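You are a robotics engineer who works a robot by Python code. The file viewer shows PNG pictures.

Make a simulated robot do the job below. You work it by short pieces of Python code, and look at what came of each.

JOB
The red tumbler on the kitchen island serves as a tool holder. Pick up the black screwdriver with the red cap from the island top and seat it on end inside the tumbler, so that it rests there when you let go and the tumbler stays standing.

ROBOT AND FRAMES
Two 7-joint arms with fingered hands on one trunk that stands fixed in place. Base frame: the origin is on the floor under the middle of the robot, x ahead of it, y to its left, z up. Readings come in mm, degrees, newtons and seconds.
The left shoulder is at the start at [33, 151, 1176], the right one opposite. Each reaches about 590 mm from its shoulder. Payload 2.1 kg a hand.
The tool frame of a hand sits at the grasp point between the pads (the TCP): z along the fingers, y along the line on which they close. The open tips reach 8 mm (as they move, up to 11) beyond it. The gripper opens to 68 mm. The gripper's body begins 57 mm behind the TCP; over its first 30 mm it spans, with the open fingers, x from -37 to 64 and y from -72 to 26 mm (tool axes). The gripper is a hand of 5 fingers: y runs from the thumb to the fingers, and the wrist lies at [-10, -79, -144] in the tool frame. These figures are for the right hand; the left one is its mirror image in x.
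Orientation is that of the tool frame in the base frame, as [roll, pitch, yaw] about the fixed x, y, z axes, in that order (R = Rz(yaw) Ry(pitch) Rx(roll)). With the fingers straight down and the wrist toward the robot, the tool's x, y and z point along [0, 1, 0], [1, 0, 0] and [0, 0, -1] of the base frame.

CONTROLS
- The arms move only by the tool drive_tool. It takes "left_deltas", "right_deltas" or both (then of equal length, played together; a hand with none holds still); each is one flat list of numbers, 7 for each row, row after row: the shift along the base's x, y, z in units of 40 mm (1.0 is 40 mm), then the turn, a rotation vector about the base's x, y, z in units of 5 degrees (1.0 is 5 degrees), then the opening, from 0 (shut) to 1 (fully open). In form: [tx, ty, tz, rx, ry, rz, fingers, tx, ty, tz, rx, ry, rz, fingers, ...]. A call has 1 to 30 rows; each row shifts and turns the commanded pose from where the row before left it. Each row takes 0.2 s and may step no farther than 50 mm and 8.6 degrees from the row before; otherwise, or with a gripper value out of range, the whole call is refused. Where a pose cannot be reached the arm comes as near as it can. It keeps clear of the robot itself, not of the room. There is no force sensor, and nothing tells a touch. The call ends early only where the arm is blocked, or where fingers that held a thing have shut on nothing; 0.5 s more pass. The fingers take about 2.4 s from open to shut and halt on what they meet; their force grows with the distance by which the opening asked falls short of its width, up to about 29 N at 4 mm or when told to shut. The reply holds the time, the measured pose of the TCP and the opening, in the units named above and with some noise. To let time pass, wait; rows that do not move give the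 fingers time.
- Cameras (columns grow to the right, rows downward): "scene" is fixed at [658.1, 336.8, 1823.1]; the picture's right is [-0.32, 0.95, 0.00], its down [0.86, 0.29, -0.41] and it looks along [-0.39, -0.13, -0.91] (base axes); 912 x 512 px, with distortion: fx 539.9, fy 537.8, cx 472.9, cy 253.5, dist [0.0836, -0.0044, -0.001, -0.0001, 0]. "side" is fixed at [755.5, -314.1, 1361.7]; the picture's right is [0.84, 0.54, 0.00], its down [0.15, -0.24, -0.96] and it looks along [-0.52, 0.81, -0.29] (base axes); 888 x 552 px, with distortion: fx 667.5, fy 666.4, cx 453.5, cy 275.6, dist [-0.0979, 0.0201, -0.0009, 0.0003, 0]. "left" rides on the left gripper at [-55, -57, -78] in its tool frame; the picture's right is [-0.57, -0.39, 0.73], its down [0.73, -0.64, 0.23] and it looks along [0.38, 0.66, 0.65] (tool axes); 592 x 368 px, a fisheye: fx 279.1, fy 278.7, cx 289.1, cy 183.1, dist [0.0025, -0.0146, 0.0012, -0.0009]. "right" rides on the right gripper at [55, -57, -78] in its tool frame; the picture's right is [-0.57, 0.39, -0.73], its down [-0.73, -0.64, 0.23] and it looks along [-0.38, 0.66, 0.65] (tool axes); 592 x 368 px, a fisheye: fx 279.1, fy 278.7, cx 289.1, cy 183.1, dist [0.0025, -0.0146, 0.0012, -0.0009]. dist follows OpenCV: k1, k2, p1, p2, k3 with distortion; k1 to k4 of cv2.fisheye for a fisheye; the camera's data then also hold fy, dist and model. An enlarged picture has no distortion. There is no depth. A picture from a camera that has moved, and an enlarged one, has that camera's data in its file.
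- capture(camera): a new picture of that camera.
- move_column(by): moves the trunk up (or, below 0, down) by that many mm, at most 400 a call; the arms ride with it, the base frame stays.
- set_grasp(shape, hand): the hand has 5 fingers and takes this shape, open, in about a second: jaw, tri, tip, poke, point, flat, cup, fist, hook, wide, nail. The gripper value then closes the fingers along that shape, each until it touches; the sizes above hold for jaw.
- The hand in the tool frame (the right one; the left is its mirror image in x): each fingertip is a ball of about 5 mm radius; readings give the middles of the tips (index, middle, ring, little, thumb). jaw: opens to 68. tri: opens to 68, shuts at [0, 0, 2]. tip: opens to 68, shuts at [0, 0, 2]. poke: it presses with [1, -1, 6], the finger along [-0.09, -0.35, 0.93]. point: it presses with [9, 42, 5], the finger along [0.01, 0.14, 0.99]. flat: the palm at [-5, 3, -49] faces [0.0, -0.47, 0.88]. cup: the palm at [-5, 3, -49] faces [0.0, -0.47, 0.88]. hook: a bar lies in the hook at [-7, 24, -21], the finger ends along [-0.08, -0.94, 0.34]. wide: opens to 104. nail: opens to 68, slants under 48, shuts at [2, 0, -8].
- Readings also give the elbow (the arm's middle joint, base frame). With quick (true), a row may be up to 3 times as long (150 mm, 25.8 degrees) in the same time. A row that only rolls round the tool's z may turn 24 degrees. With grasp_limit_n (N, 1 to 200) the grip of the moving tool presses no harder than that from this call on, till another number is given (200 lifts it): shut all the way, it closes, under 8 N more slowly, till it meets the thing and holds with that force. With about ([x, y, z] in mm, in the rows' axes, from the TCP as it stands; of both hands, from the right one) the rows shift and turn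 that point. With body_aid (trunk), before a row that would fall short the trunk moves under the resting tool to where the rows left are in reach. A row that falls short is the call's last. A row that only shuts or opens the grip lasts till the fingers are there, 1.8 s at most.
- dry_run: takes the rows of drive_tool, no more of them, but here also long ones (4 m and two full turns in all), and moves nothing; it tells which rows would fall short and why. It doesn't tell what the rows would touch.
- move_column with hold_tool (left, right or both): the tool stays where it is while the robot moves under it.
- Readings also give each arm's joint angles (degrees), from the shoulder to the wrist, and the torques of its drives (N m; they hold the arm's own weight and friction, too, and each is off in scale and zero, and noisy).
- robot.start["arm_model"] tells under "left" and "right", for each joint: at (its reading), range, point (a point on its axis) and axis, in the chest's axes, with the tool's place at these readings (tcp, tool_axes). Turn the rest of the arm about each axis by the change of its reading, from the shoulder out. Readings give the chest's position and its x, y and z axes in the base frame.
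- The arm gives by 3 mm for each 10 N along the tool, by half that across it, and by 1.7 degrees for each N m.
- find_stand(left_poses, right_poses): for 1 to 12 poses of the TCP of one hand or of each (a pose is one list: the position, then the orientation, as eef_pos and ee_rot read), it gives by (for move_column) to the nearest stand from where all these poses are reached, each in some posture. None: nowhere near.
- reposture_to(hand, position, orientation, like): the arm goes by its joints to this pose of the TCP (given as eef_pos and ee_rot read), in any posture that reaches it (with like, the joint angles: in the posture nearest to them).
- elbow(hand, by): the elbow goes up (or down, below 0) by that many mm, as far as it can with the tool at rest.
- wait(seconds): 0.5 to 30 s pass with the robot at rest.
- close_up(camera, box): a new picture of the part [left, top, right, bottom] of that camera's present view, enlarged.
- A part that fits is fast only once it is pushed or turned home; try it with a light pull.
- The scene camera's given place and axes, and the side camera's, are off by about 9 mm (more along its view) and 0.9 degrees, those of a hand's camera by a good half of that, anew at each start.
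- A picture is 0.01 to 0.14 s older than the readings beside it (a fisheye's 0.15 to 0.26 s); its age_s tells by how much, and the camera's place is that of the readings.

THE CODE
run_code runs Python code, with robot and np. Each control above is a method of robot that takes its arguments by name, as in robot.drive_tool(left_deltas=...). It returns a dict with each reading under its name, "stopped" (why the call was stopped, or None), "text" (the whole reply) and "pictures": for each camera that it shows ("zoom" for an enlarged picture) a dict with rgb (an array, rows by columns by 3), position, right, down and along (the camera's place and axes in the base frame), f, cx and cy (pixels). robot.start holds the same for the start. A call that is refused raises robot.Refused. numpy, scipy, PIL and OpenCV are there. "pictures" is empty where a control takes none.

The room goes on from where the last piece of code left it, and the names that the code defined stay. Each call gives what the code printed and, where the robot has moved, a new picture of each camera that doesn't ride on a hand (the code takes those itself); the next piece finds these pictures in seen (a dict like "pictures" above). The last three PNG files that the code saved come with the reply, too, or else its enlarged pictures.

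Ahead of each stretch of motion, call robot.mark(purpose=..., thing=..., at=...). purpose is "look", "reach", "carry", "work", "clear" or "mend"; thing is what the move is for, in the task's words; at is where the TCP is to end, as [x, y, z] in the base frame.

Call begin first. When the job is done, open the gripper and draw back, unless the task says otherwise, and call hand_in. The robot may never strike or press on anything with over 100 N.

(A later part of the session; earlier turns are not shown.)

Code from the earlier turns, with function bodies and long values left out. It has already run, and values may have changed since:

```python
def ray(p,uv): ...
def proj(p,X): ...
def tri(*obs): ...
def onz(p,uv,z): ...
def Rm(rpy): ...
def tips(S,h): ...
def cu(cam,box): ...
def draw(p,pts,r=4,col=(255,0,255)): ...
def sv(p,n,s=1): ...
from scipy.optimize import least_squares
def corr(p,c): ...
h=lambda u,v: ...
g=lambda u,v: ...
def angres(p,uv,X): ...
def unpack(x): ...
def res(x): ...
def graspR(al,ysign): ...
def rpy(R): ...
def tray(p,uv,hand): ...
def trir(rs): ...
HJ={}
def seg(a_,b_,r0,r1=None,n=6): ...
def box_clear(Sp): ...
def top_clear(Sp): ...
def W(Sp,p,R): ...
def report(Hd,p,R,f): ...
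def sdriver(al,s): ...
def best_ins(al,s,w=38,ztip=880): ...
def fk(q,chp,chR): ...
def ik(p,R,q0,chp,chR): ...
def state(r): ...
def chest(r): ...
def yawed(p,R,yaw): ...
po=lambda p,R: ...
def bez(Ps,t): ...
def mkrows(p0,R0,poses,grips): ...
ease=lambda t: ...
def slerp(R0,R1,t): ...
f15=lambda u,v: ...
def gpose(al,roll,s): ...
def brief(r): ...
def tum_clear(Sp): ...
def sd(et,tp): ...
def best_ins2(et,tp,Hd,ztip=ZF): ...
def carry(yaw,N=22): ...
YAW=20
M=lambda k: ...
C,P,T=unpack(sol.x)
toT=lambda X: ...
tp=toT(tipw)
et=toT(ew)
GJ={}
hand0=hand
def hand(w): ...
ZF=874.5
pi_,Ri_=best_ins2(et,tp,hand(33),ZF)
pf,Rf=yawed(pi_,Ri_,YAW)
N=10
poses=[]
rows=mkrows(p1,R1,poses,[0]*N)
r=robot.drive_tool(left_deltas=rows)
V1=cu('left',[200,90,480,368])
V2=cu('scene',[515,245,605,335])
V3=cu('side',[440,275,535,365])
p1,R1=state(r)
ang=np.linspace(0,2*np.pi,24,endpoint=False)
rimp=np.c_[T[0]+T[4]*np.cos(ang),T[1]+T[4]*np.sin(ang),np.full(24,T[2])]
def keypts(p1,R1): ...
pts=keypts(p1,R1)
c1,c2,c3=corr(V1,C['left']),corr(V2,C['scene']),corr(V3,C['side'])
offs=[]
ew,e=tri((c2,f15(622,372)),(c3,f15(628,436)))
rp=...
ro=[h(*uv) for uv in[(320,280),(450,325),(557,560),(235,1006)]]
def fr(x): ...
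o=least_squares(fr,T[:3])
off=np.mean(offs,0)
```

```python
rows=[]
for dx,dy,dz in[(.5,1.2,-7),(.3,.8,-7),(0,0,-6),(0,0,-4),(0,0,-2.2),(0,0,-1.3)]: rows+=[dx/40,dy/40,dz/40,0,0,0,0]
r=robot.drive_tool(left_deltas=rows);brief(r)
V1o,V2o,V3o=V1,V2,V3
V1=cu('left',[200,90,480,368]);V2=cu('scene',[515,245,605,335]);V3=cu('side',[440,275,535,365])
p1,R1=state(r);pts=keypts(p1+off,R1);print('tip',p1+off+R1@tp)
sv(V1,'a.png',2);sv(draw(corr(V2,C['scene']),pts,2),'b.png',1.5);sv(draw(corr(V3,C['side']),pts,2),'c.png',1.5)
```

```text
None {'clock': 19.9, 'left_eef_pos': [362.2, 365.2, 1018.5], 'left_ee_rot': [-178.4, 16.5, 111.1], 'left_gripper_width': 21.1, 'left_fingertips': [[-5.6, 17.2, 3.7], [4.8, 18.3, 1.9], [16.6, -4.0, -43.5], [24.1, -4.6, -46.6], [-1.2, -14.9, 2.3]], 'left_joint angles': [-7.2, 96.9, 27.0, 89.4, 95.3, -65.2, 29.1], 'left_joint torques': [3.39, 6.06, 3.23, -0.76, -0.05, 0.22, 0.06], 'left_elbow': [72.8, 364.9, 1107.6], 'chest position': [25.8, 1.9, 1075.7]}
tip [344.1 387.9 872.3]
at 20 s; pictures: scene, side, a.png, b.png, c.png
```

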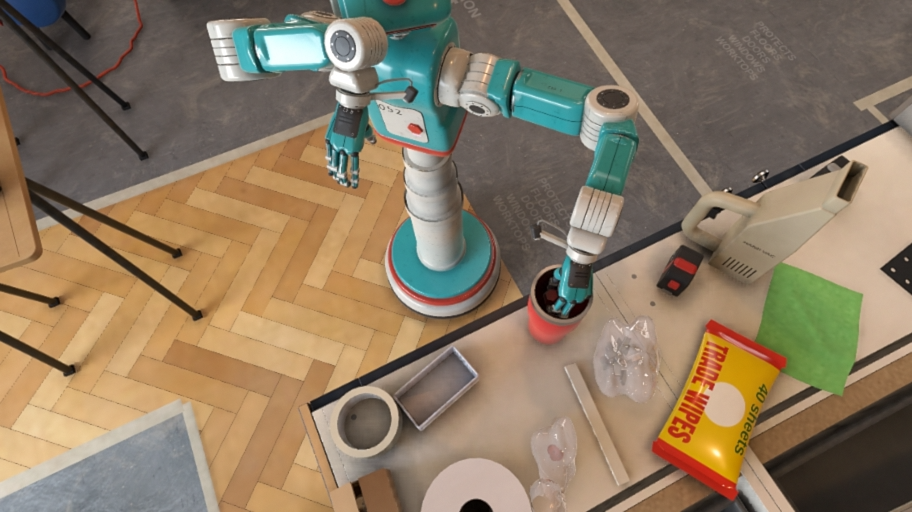

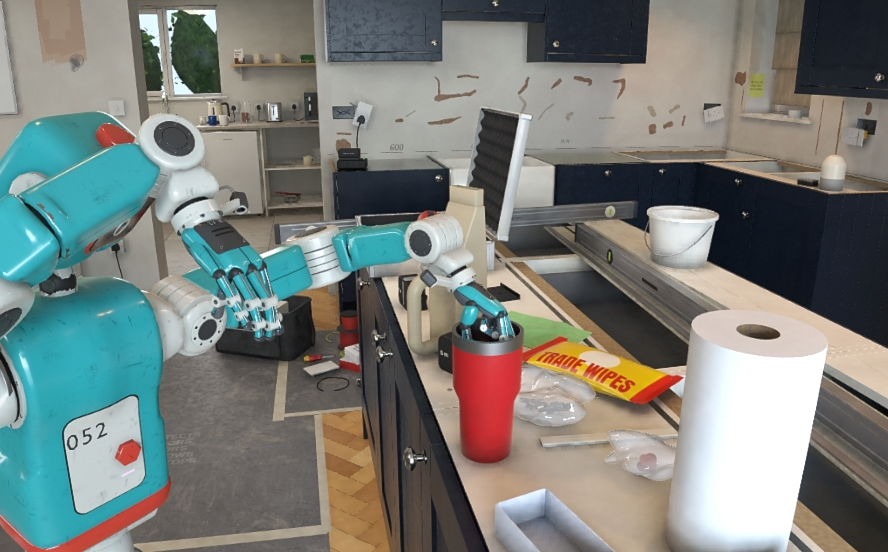

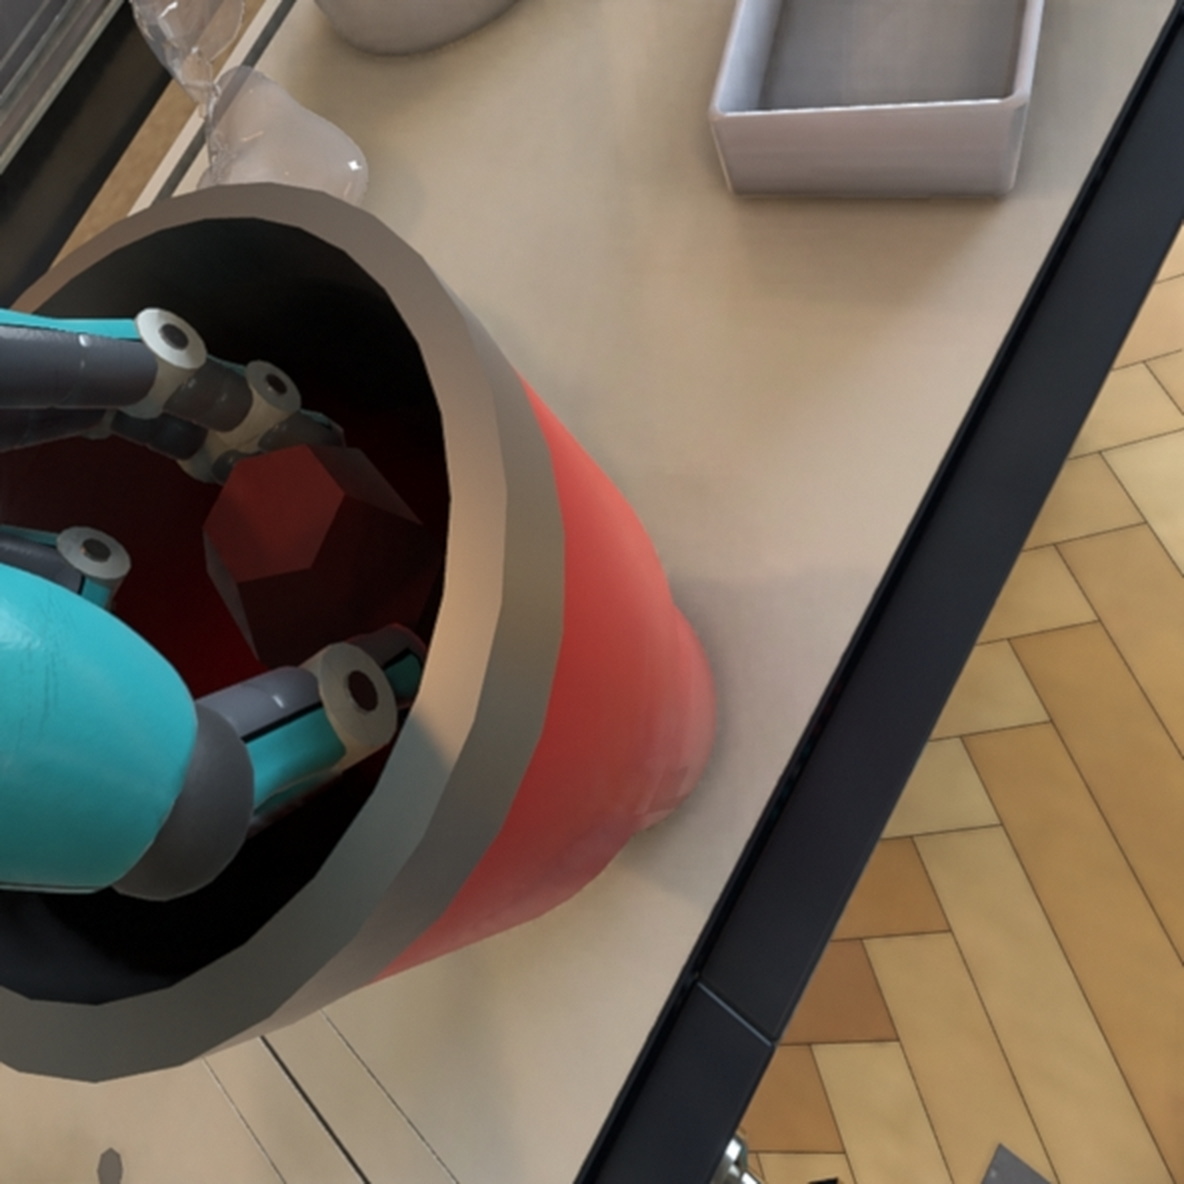

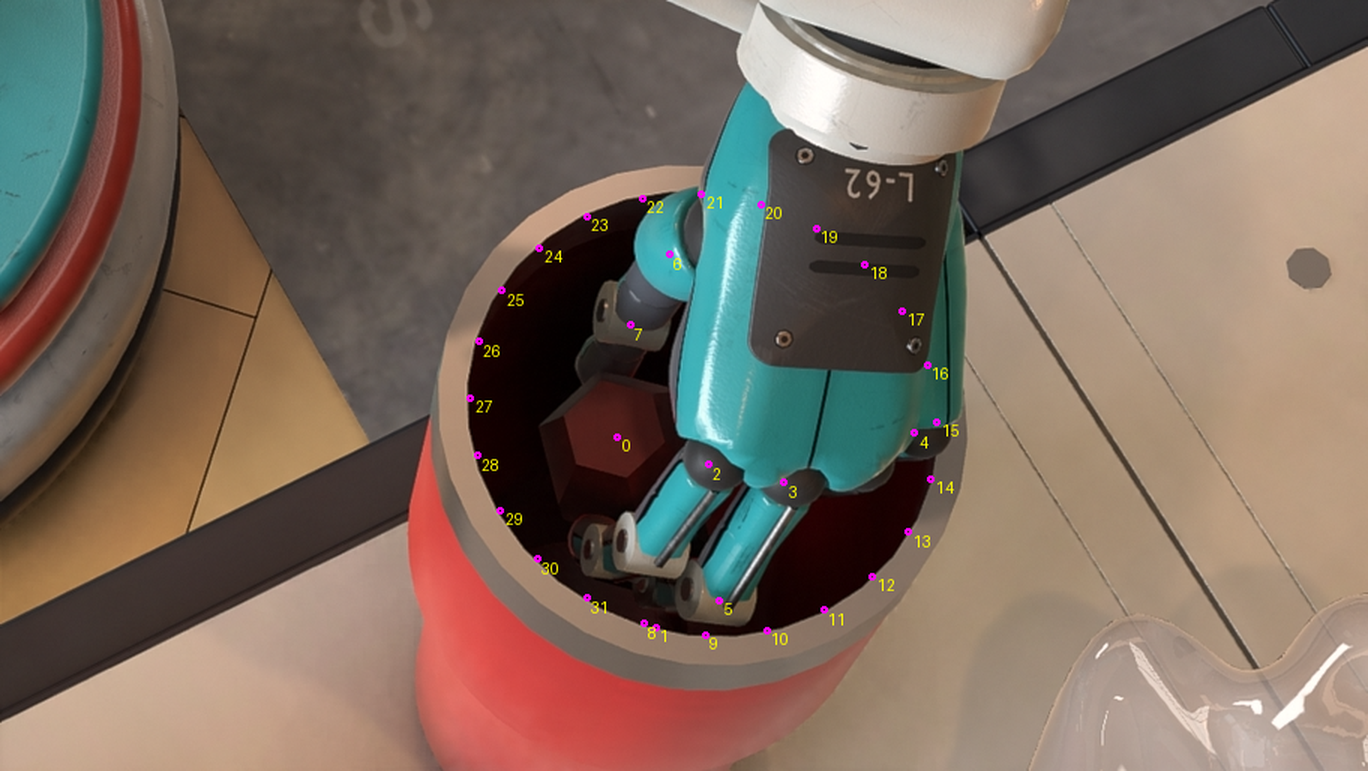

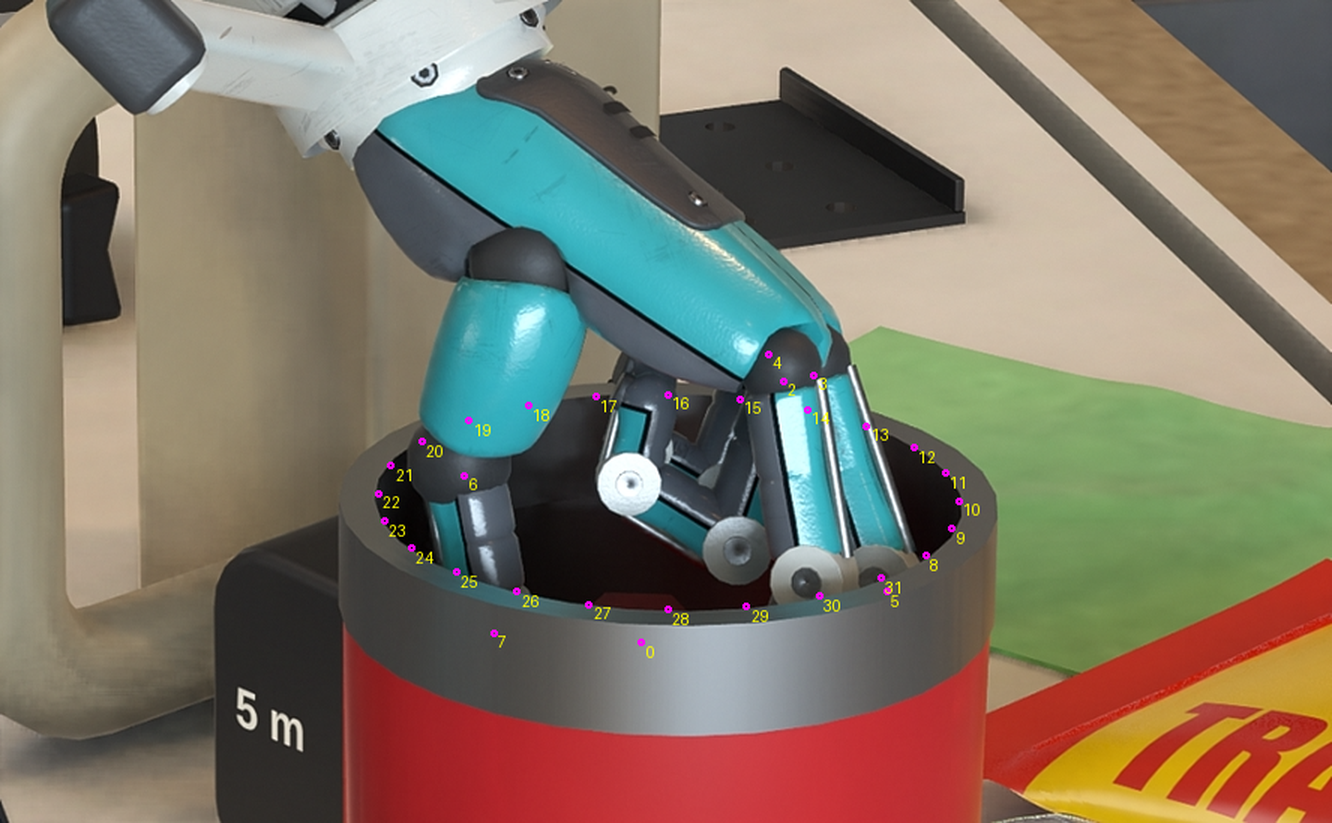

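```python
robot.mark(purpose='clear',thing='black screwdriver with the red cap',at=[315,360,1160])
r=robot.drive_tool(left_deltas=[0,0,0,0,0,0,33/68]);brief(r)
V1=cu('left',[200,90,480,368]);V2=cu('scene',[515,245,605,335]);V3=cu('side',[440,275,535,365])
p1,R1=state(r)
br=lambda p:dict(p,rgb=(np.clip((p['rgb']/255.)*1.3,0,1)**.7*255).astype('uint8'))
sv(br(V1),'a.png',1.5);sv(draw(corr(br(V2),C['scene']),rimp,2),'b.png',1.2);sv(draw(corr(V3,C['side']),rimp,2),'c.png',1.2)
```

```text
None {'clock': 21.2, 'left_eef_pos': [362.2, 365.3, 1018.8], 'left_ee_rot': [-178.5, 16.3, 111.1], 'left_gripper_width': 33.6, 'left_fingertips': [[-5.6, 22.1, 3.0], [5.4, 20.7, 3.5], [15.6, -4.5, -40.0], [24.0, -5.4, -44.3], [0.3, -22.0, 2.3]], 'left_joint angles': [-7.3, 97.0, 27.0, 89.3, 95.4, -65.2, 29.1], 'left_joint torques': [2.96, 6.1, 2.97, -0.87, 0.03, 0.11, 0.04], 'left_elbow': [72.8, 364.9, 1107.6], 'chest position': [25.7, 1.8, 1075.7]}
at 21 s; pictures: scene, side, a.png, b.png, c.png
```

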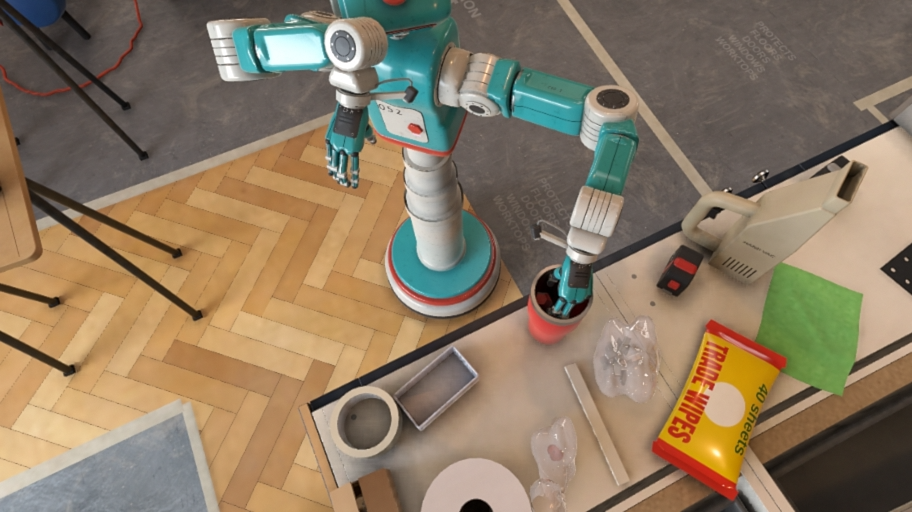

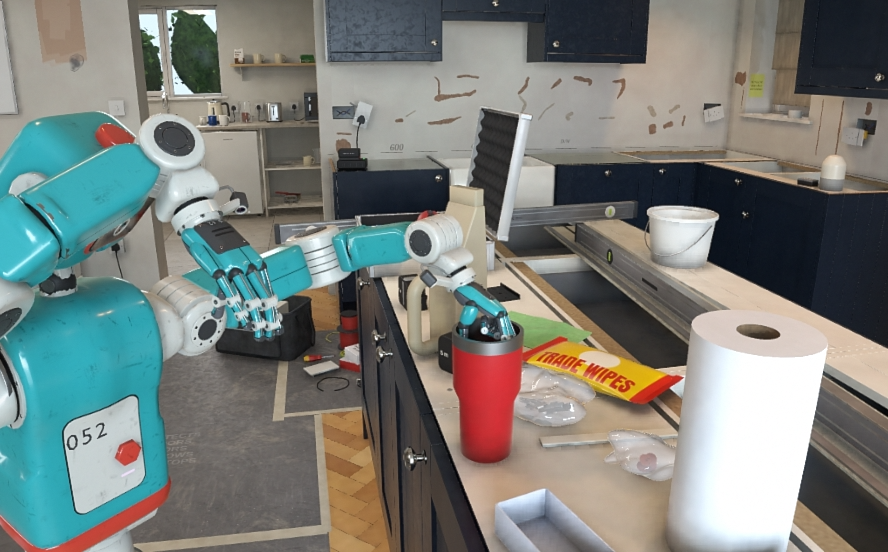

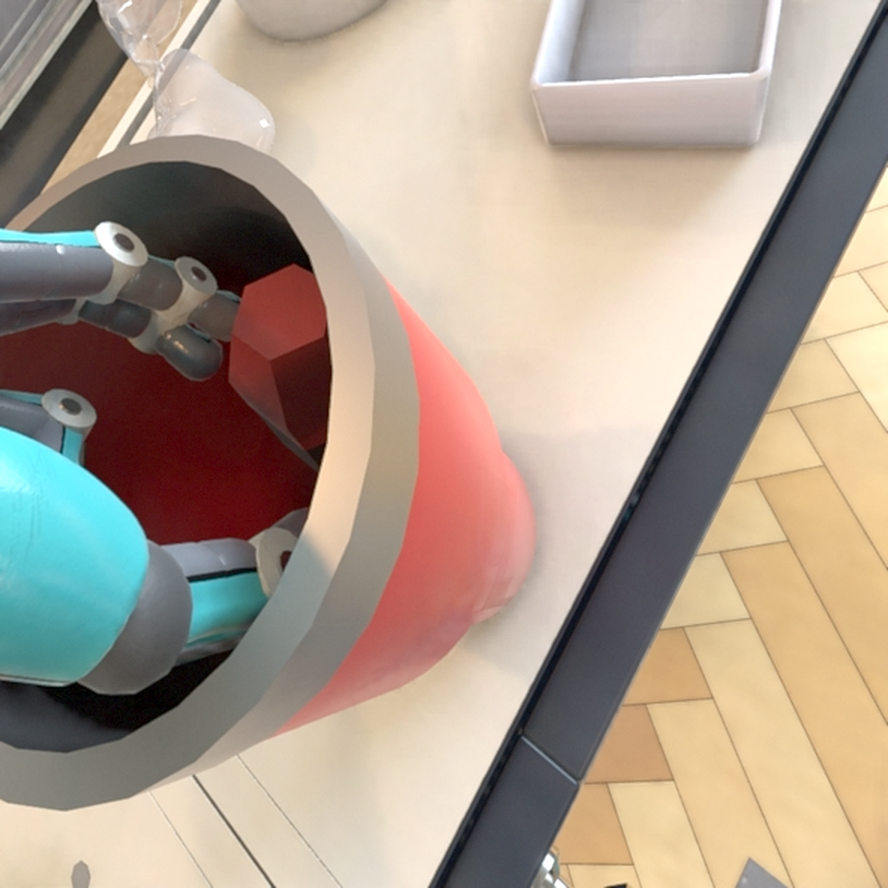

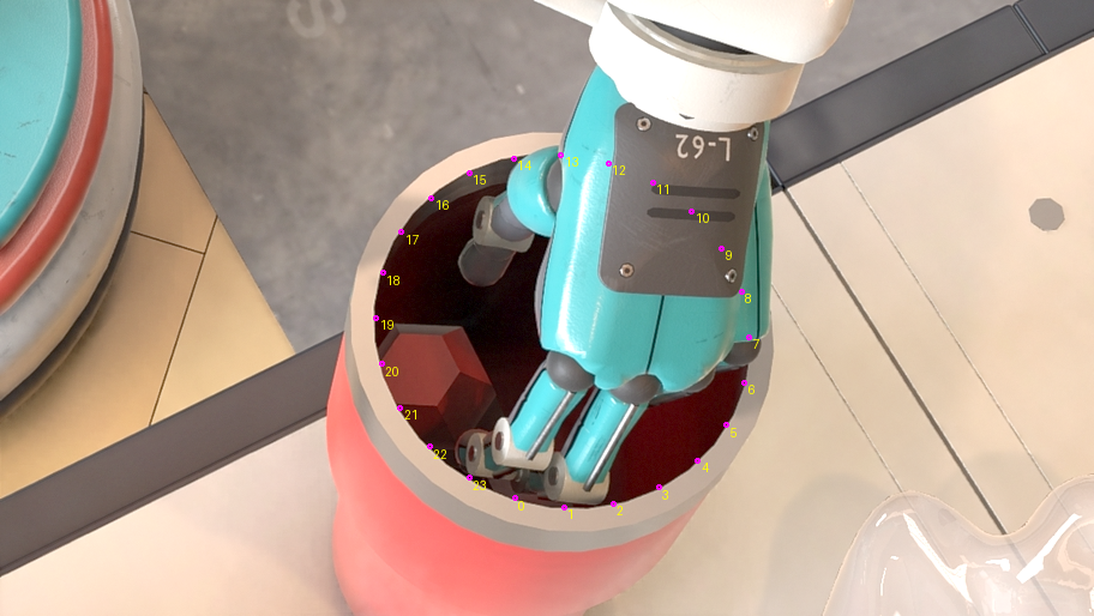

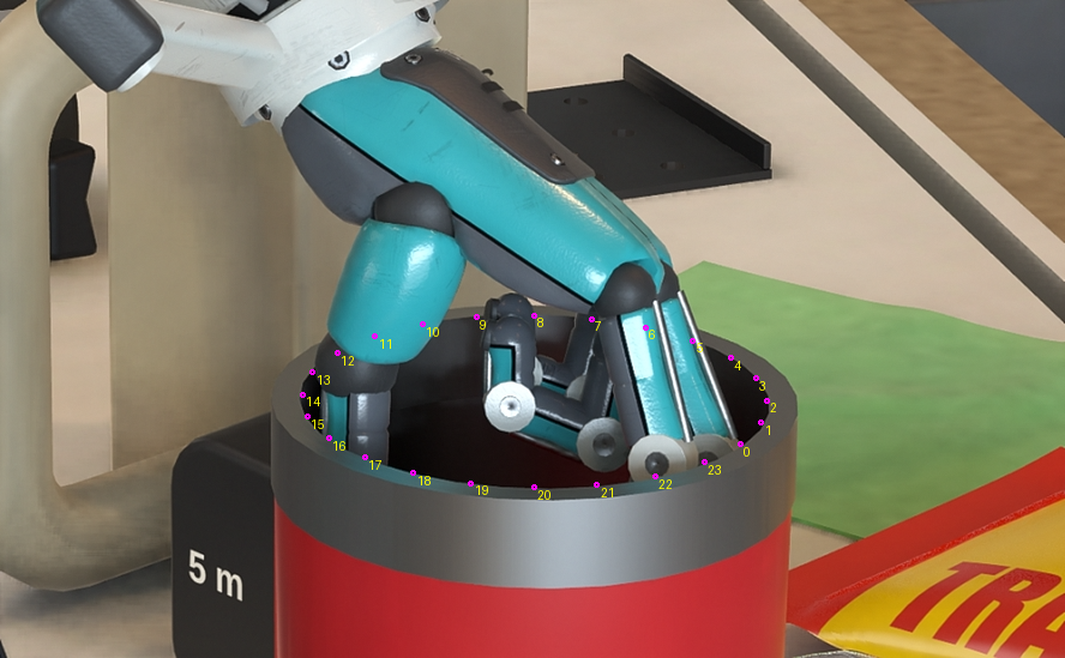

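```python
rows=[]
for dx,dy,dz,w in[(-.3,.6,5,33),(-.4,1,9,33),(-.4,1,13,33),(0,.5,17,33),(-1,0,20,33),(-5,0,21,42),(-10,-1,20,55),(-13,-2,17,68),(-11,-3,12,68),(-6,-2,7,68)]: rows+=[dx/40,dy/40,dz/40,0,0,0,w/68]
r=robot.drive_tool(left_deltas=rows);brief(r)
V1=cu('left',[220,90,460,340]);V2=cu('scene',[515,245,605,345]);V3=cu('side',[420,300,560,475])
sv(br(V1),'a.png',2);sv(draw(corr(br(V2),C['scene']),rimp,2),'b.png',1.5);sv(draw(corr(V3,C['side']),rimp,2),'c.png',1.2)
```

```text
None {'clock': 24.0, 'left_eef_pos': [314.2, 360.8, 1160.2], 'left_ee_rot': [-178.5, 16.3, 111.2], 'left_gripper_width': 62.8, 'left_fingertips': [[-6.1, 37.5, 2.6], [5.3, 38.6, 3.7], [16.2, -4.4, -37.0], [24.2, -6.2, -41.0], [-0.6, -39.0, 0.3]], 'left_joint angles': [5.0, 113.1, 34.2, 74.2, 109.3, -87.7, 24.2], 'left_joint torques': [2.3, 5.64, 2.34, -0.85, 0.02, 0.12, 0.04], 'left_elbow': [65.1, 346.9, 1173.4], 'chest position': [25.5, 1.7, 1075.7]}
at 24 s; pictures: scene, side, a.png, b.png, c.png
```

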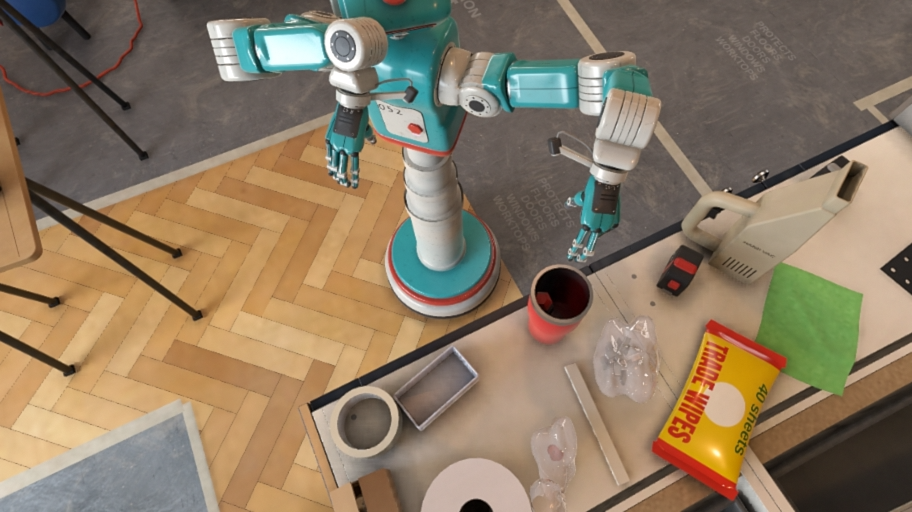

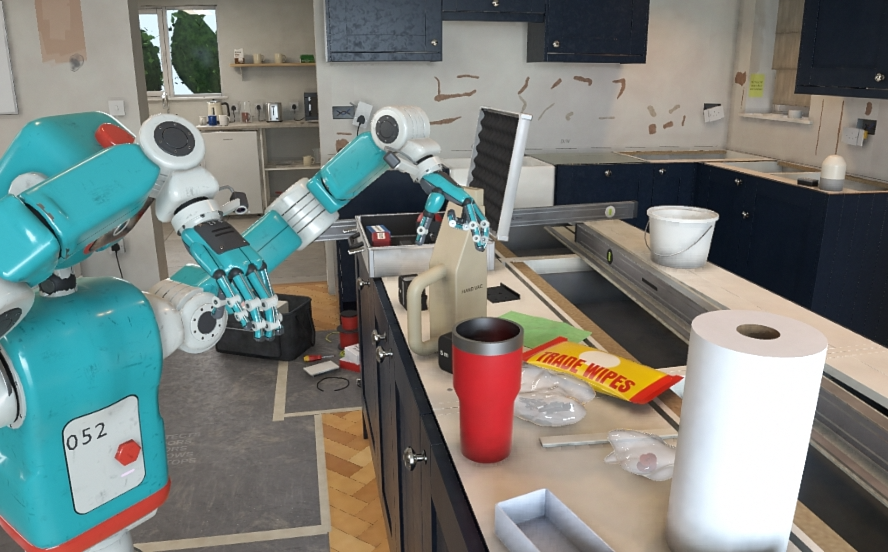

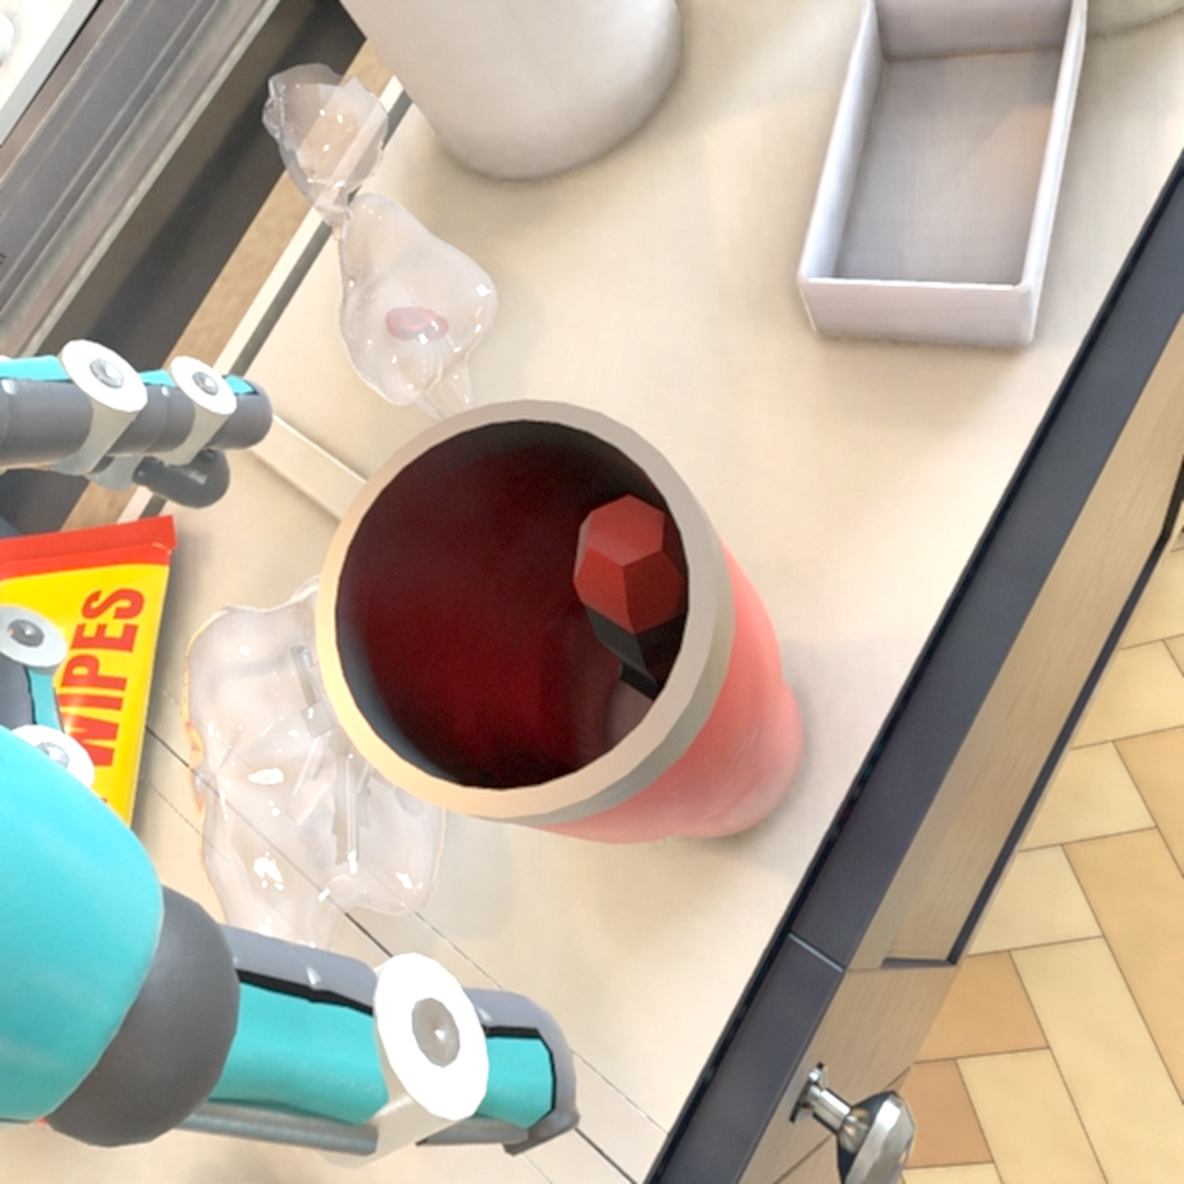

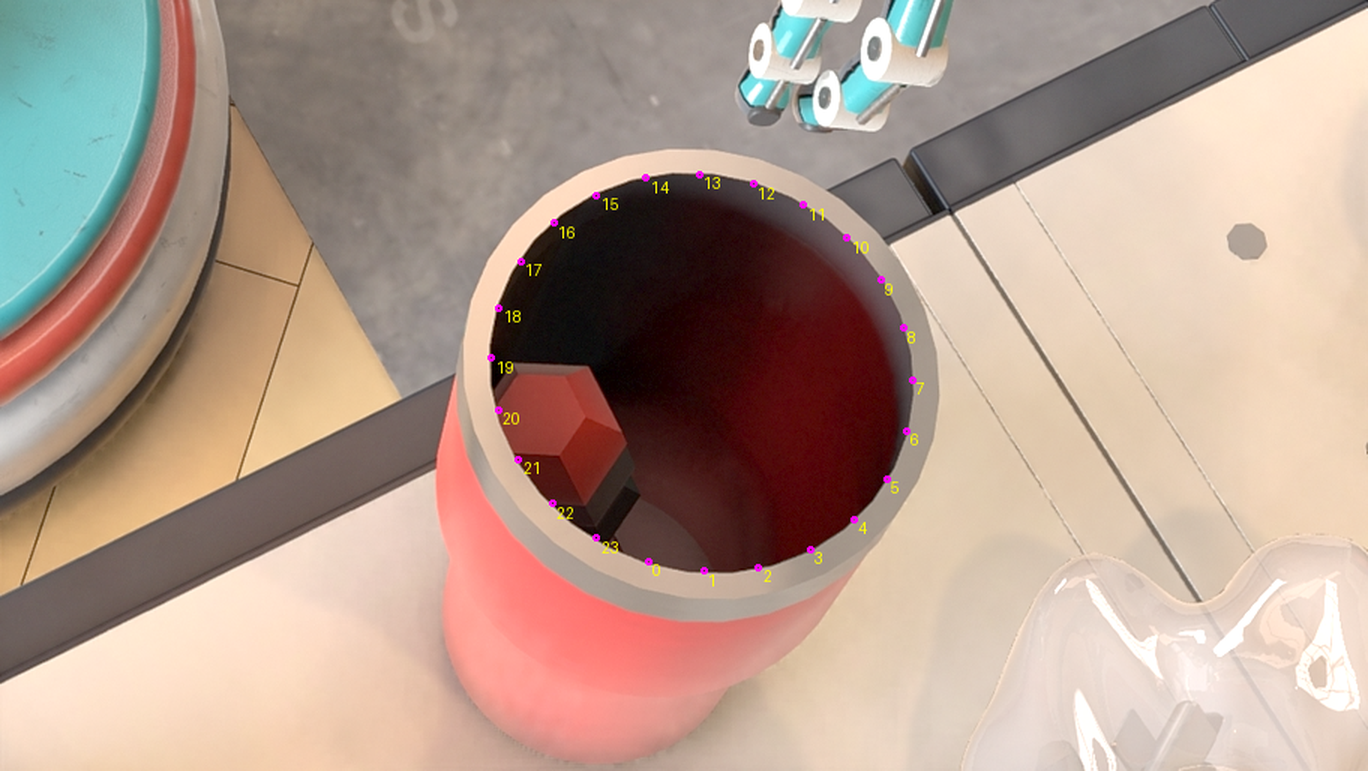

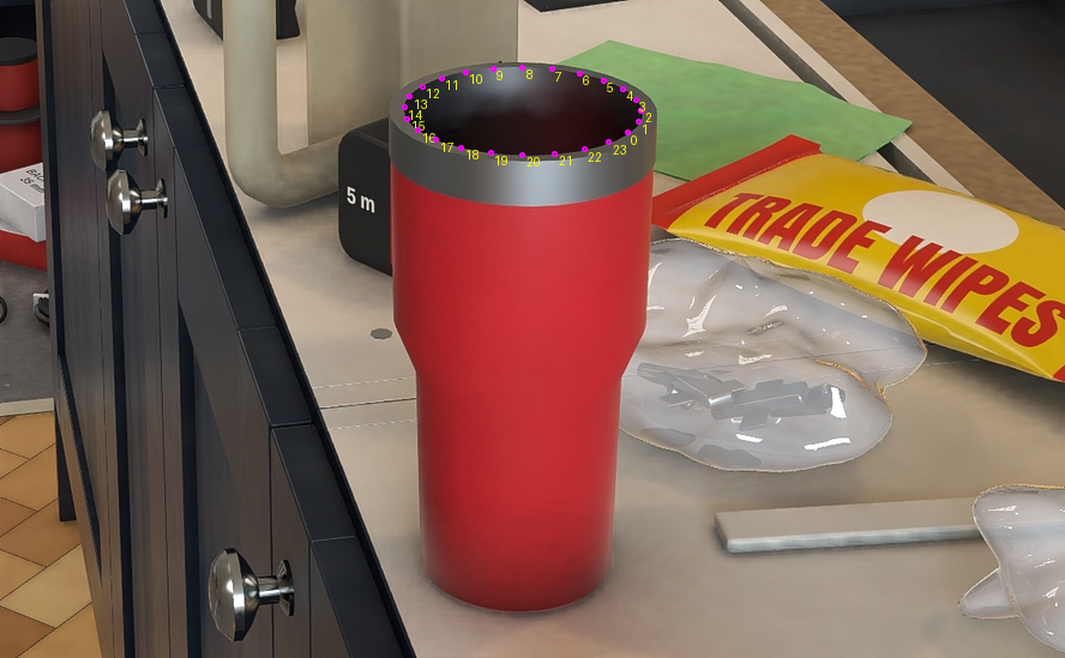

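```python
ew,e=tri((corr(V1,C['left']),h(627,530)),(corr(V2,C['scene']),f15(541,415)));print(ew,e,'below rim',T[2]-ew[2])
tw=np.array([344.5,388.5,ZF]);v=ew-tw;print('cap to set-down point',np.linalg.norm(v),'lean',np.degrees(np.arccos(v[2]/np.linalg.norm(v))))
```

```text
[ 372.4  349.7 1028. ] [0.7, 0.7] below rim 19.878419666985565
cap to set-down point 160.76722302758108 lean 17.293098444927708
at 24 s; pictures: none, as the robot has not moved
```

Request:
hand_in()

```text
Handed in.
```

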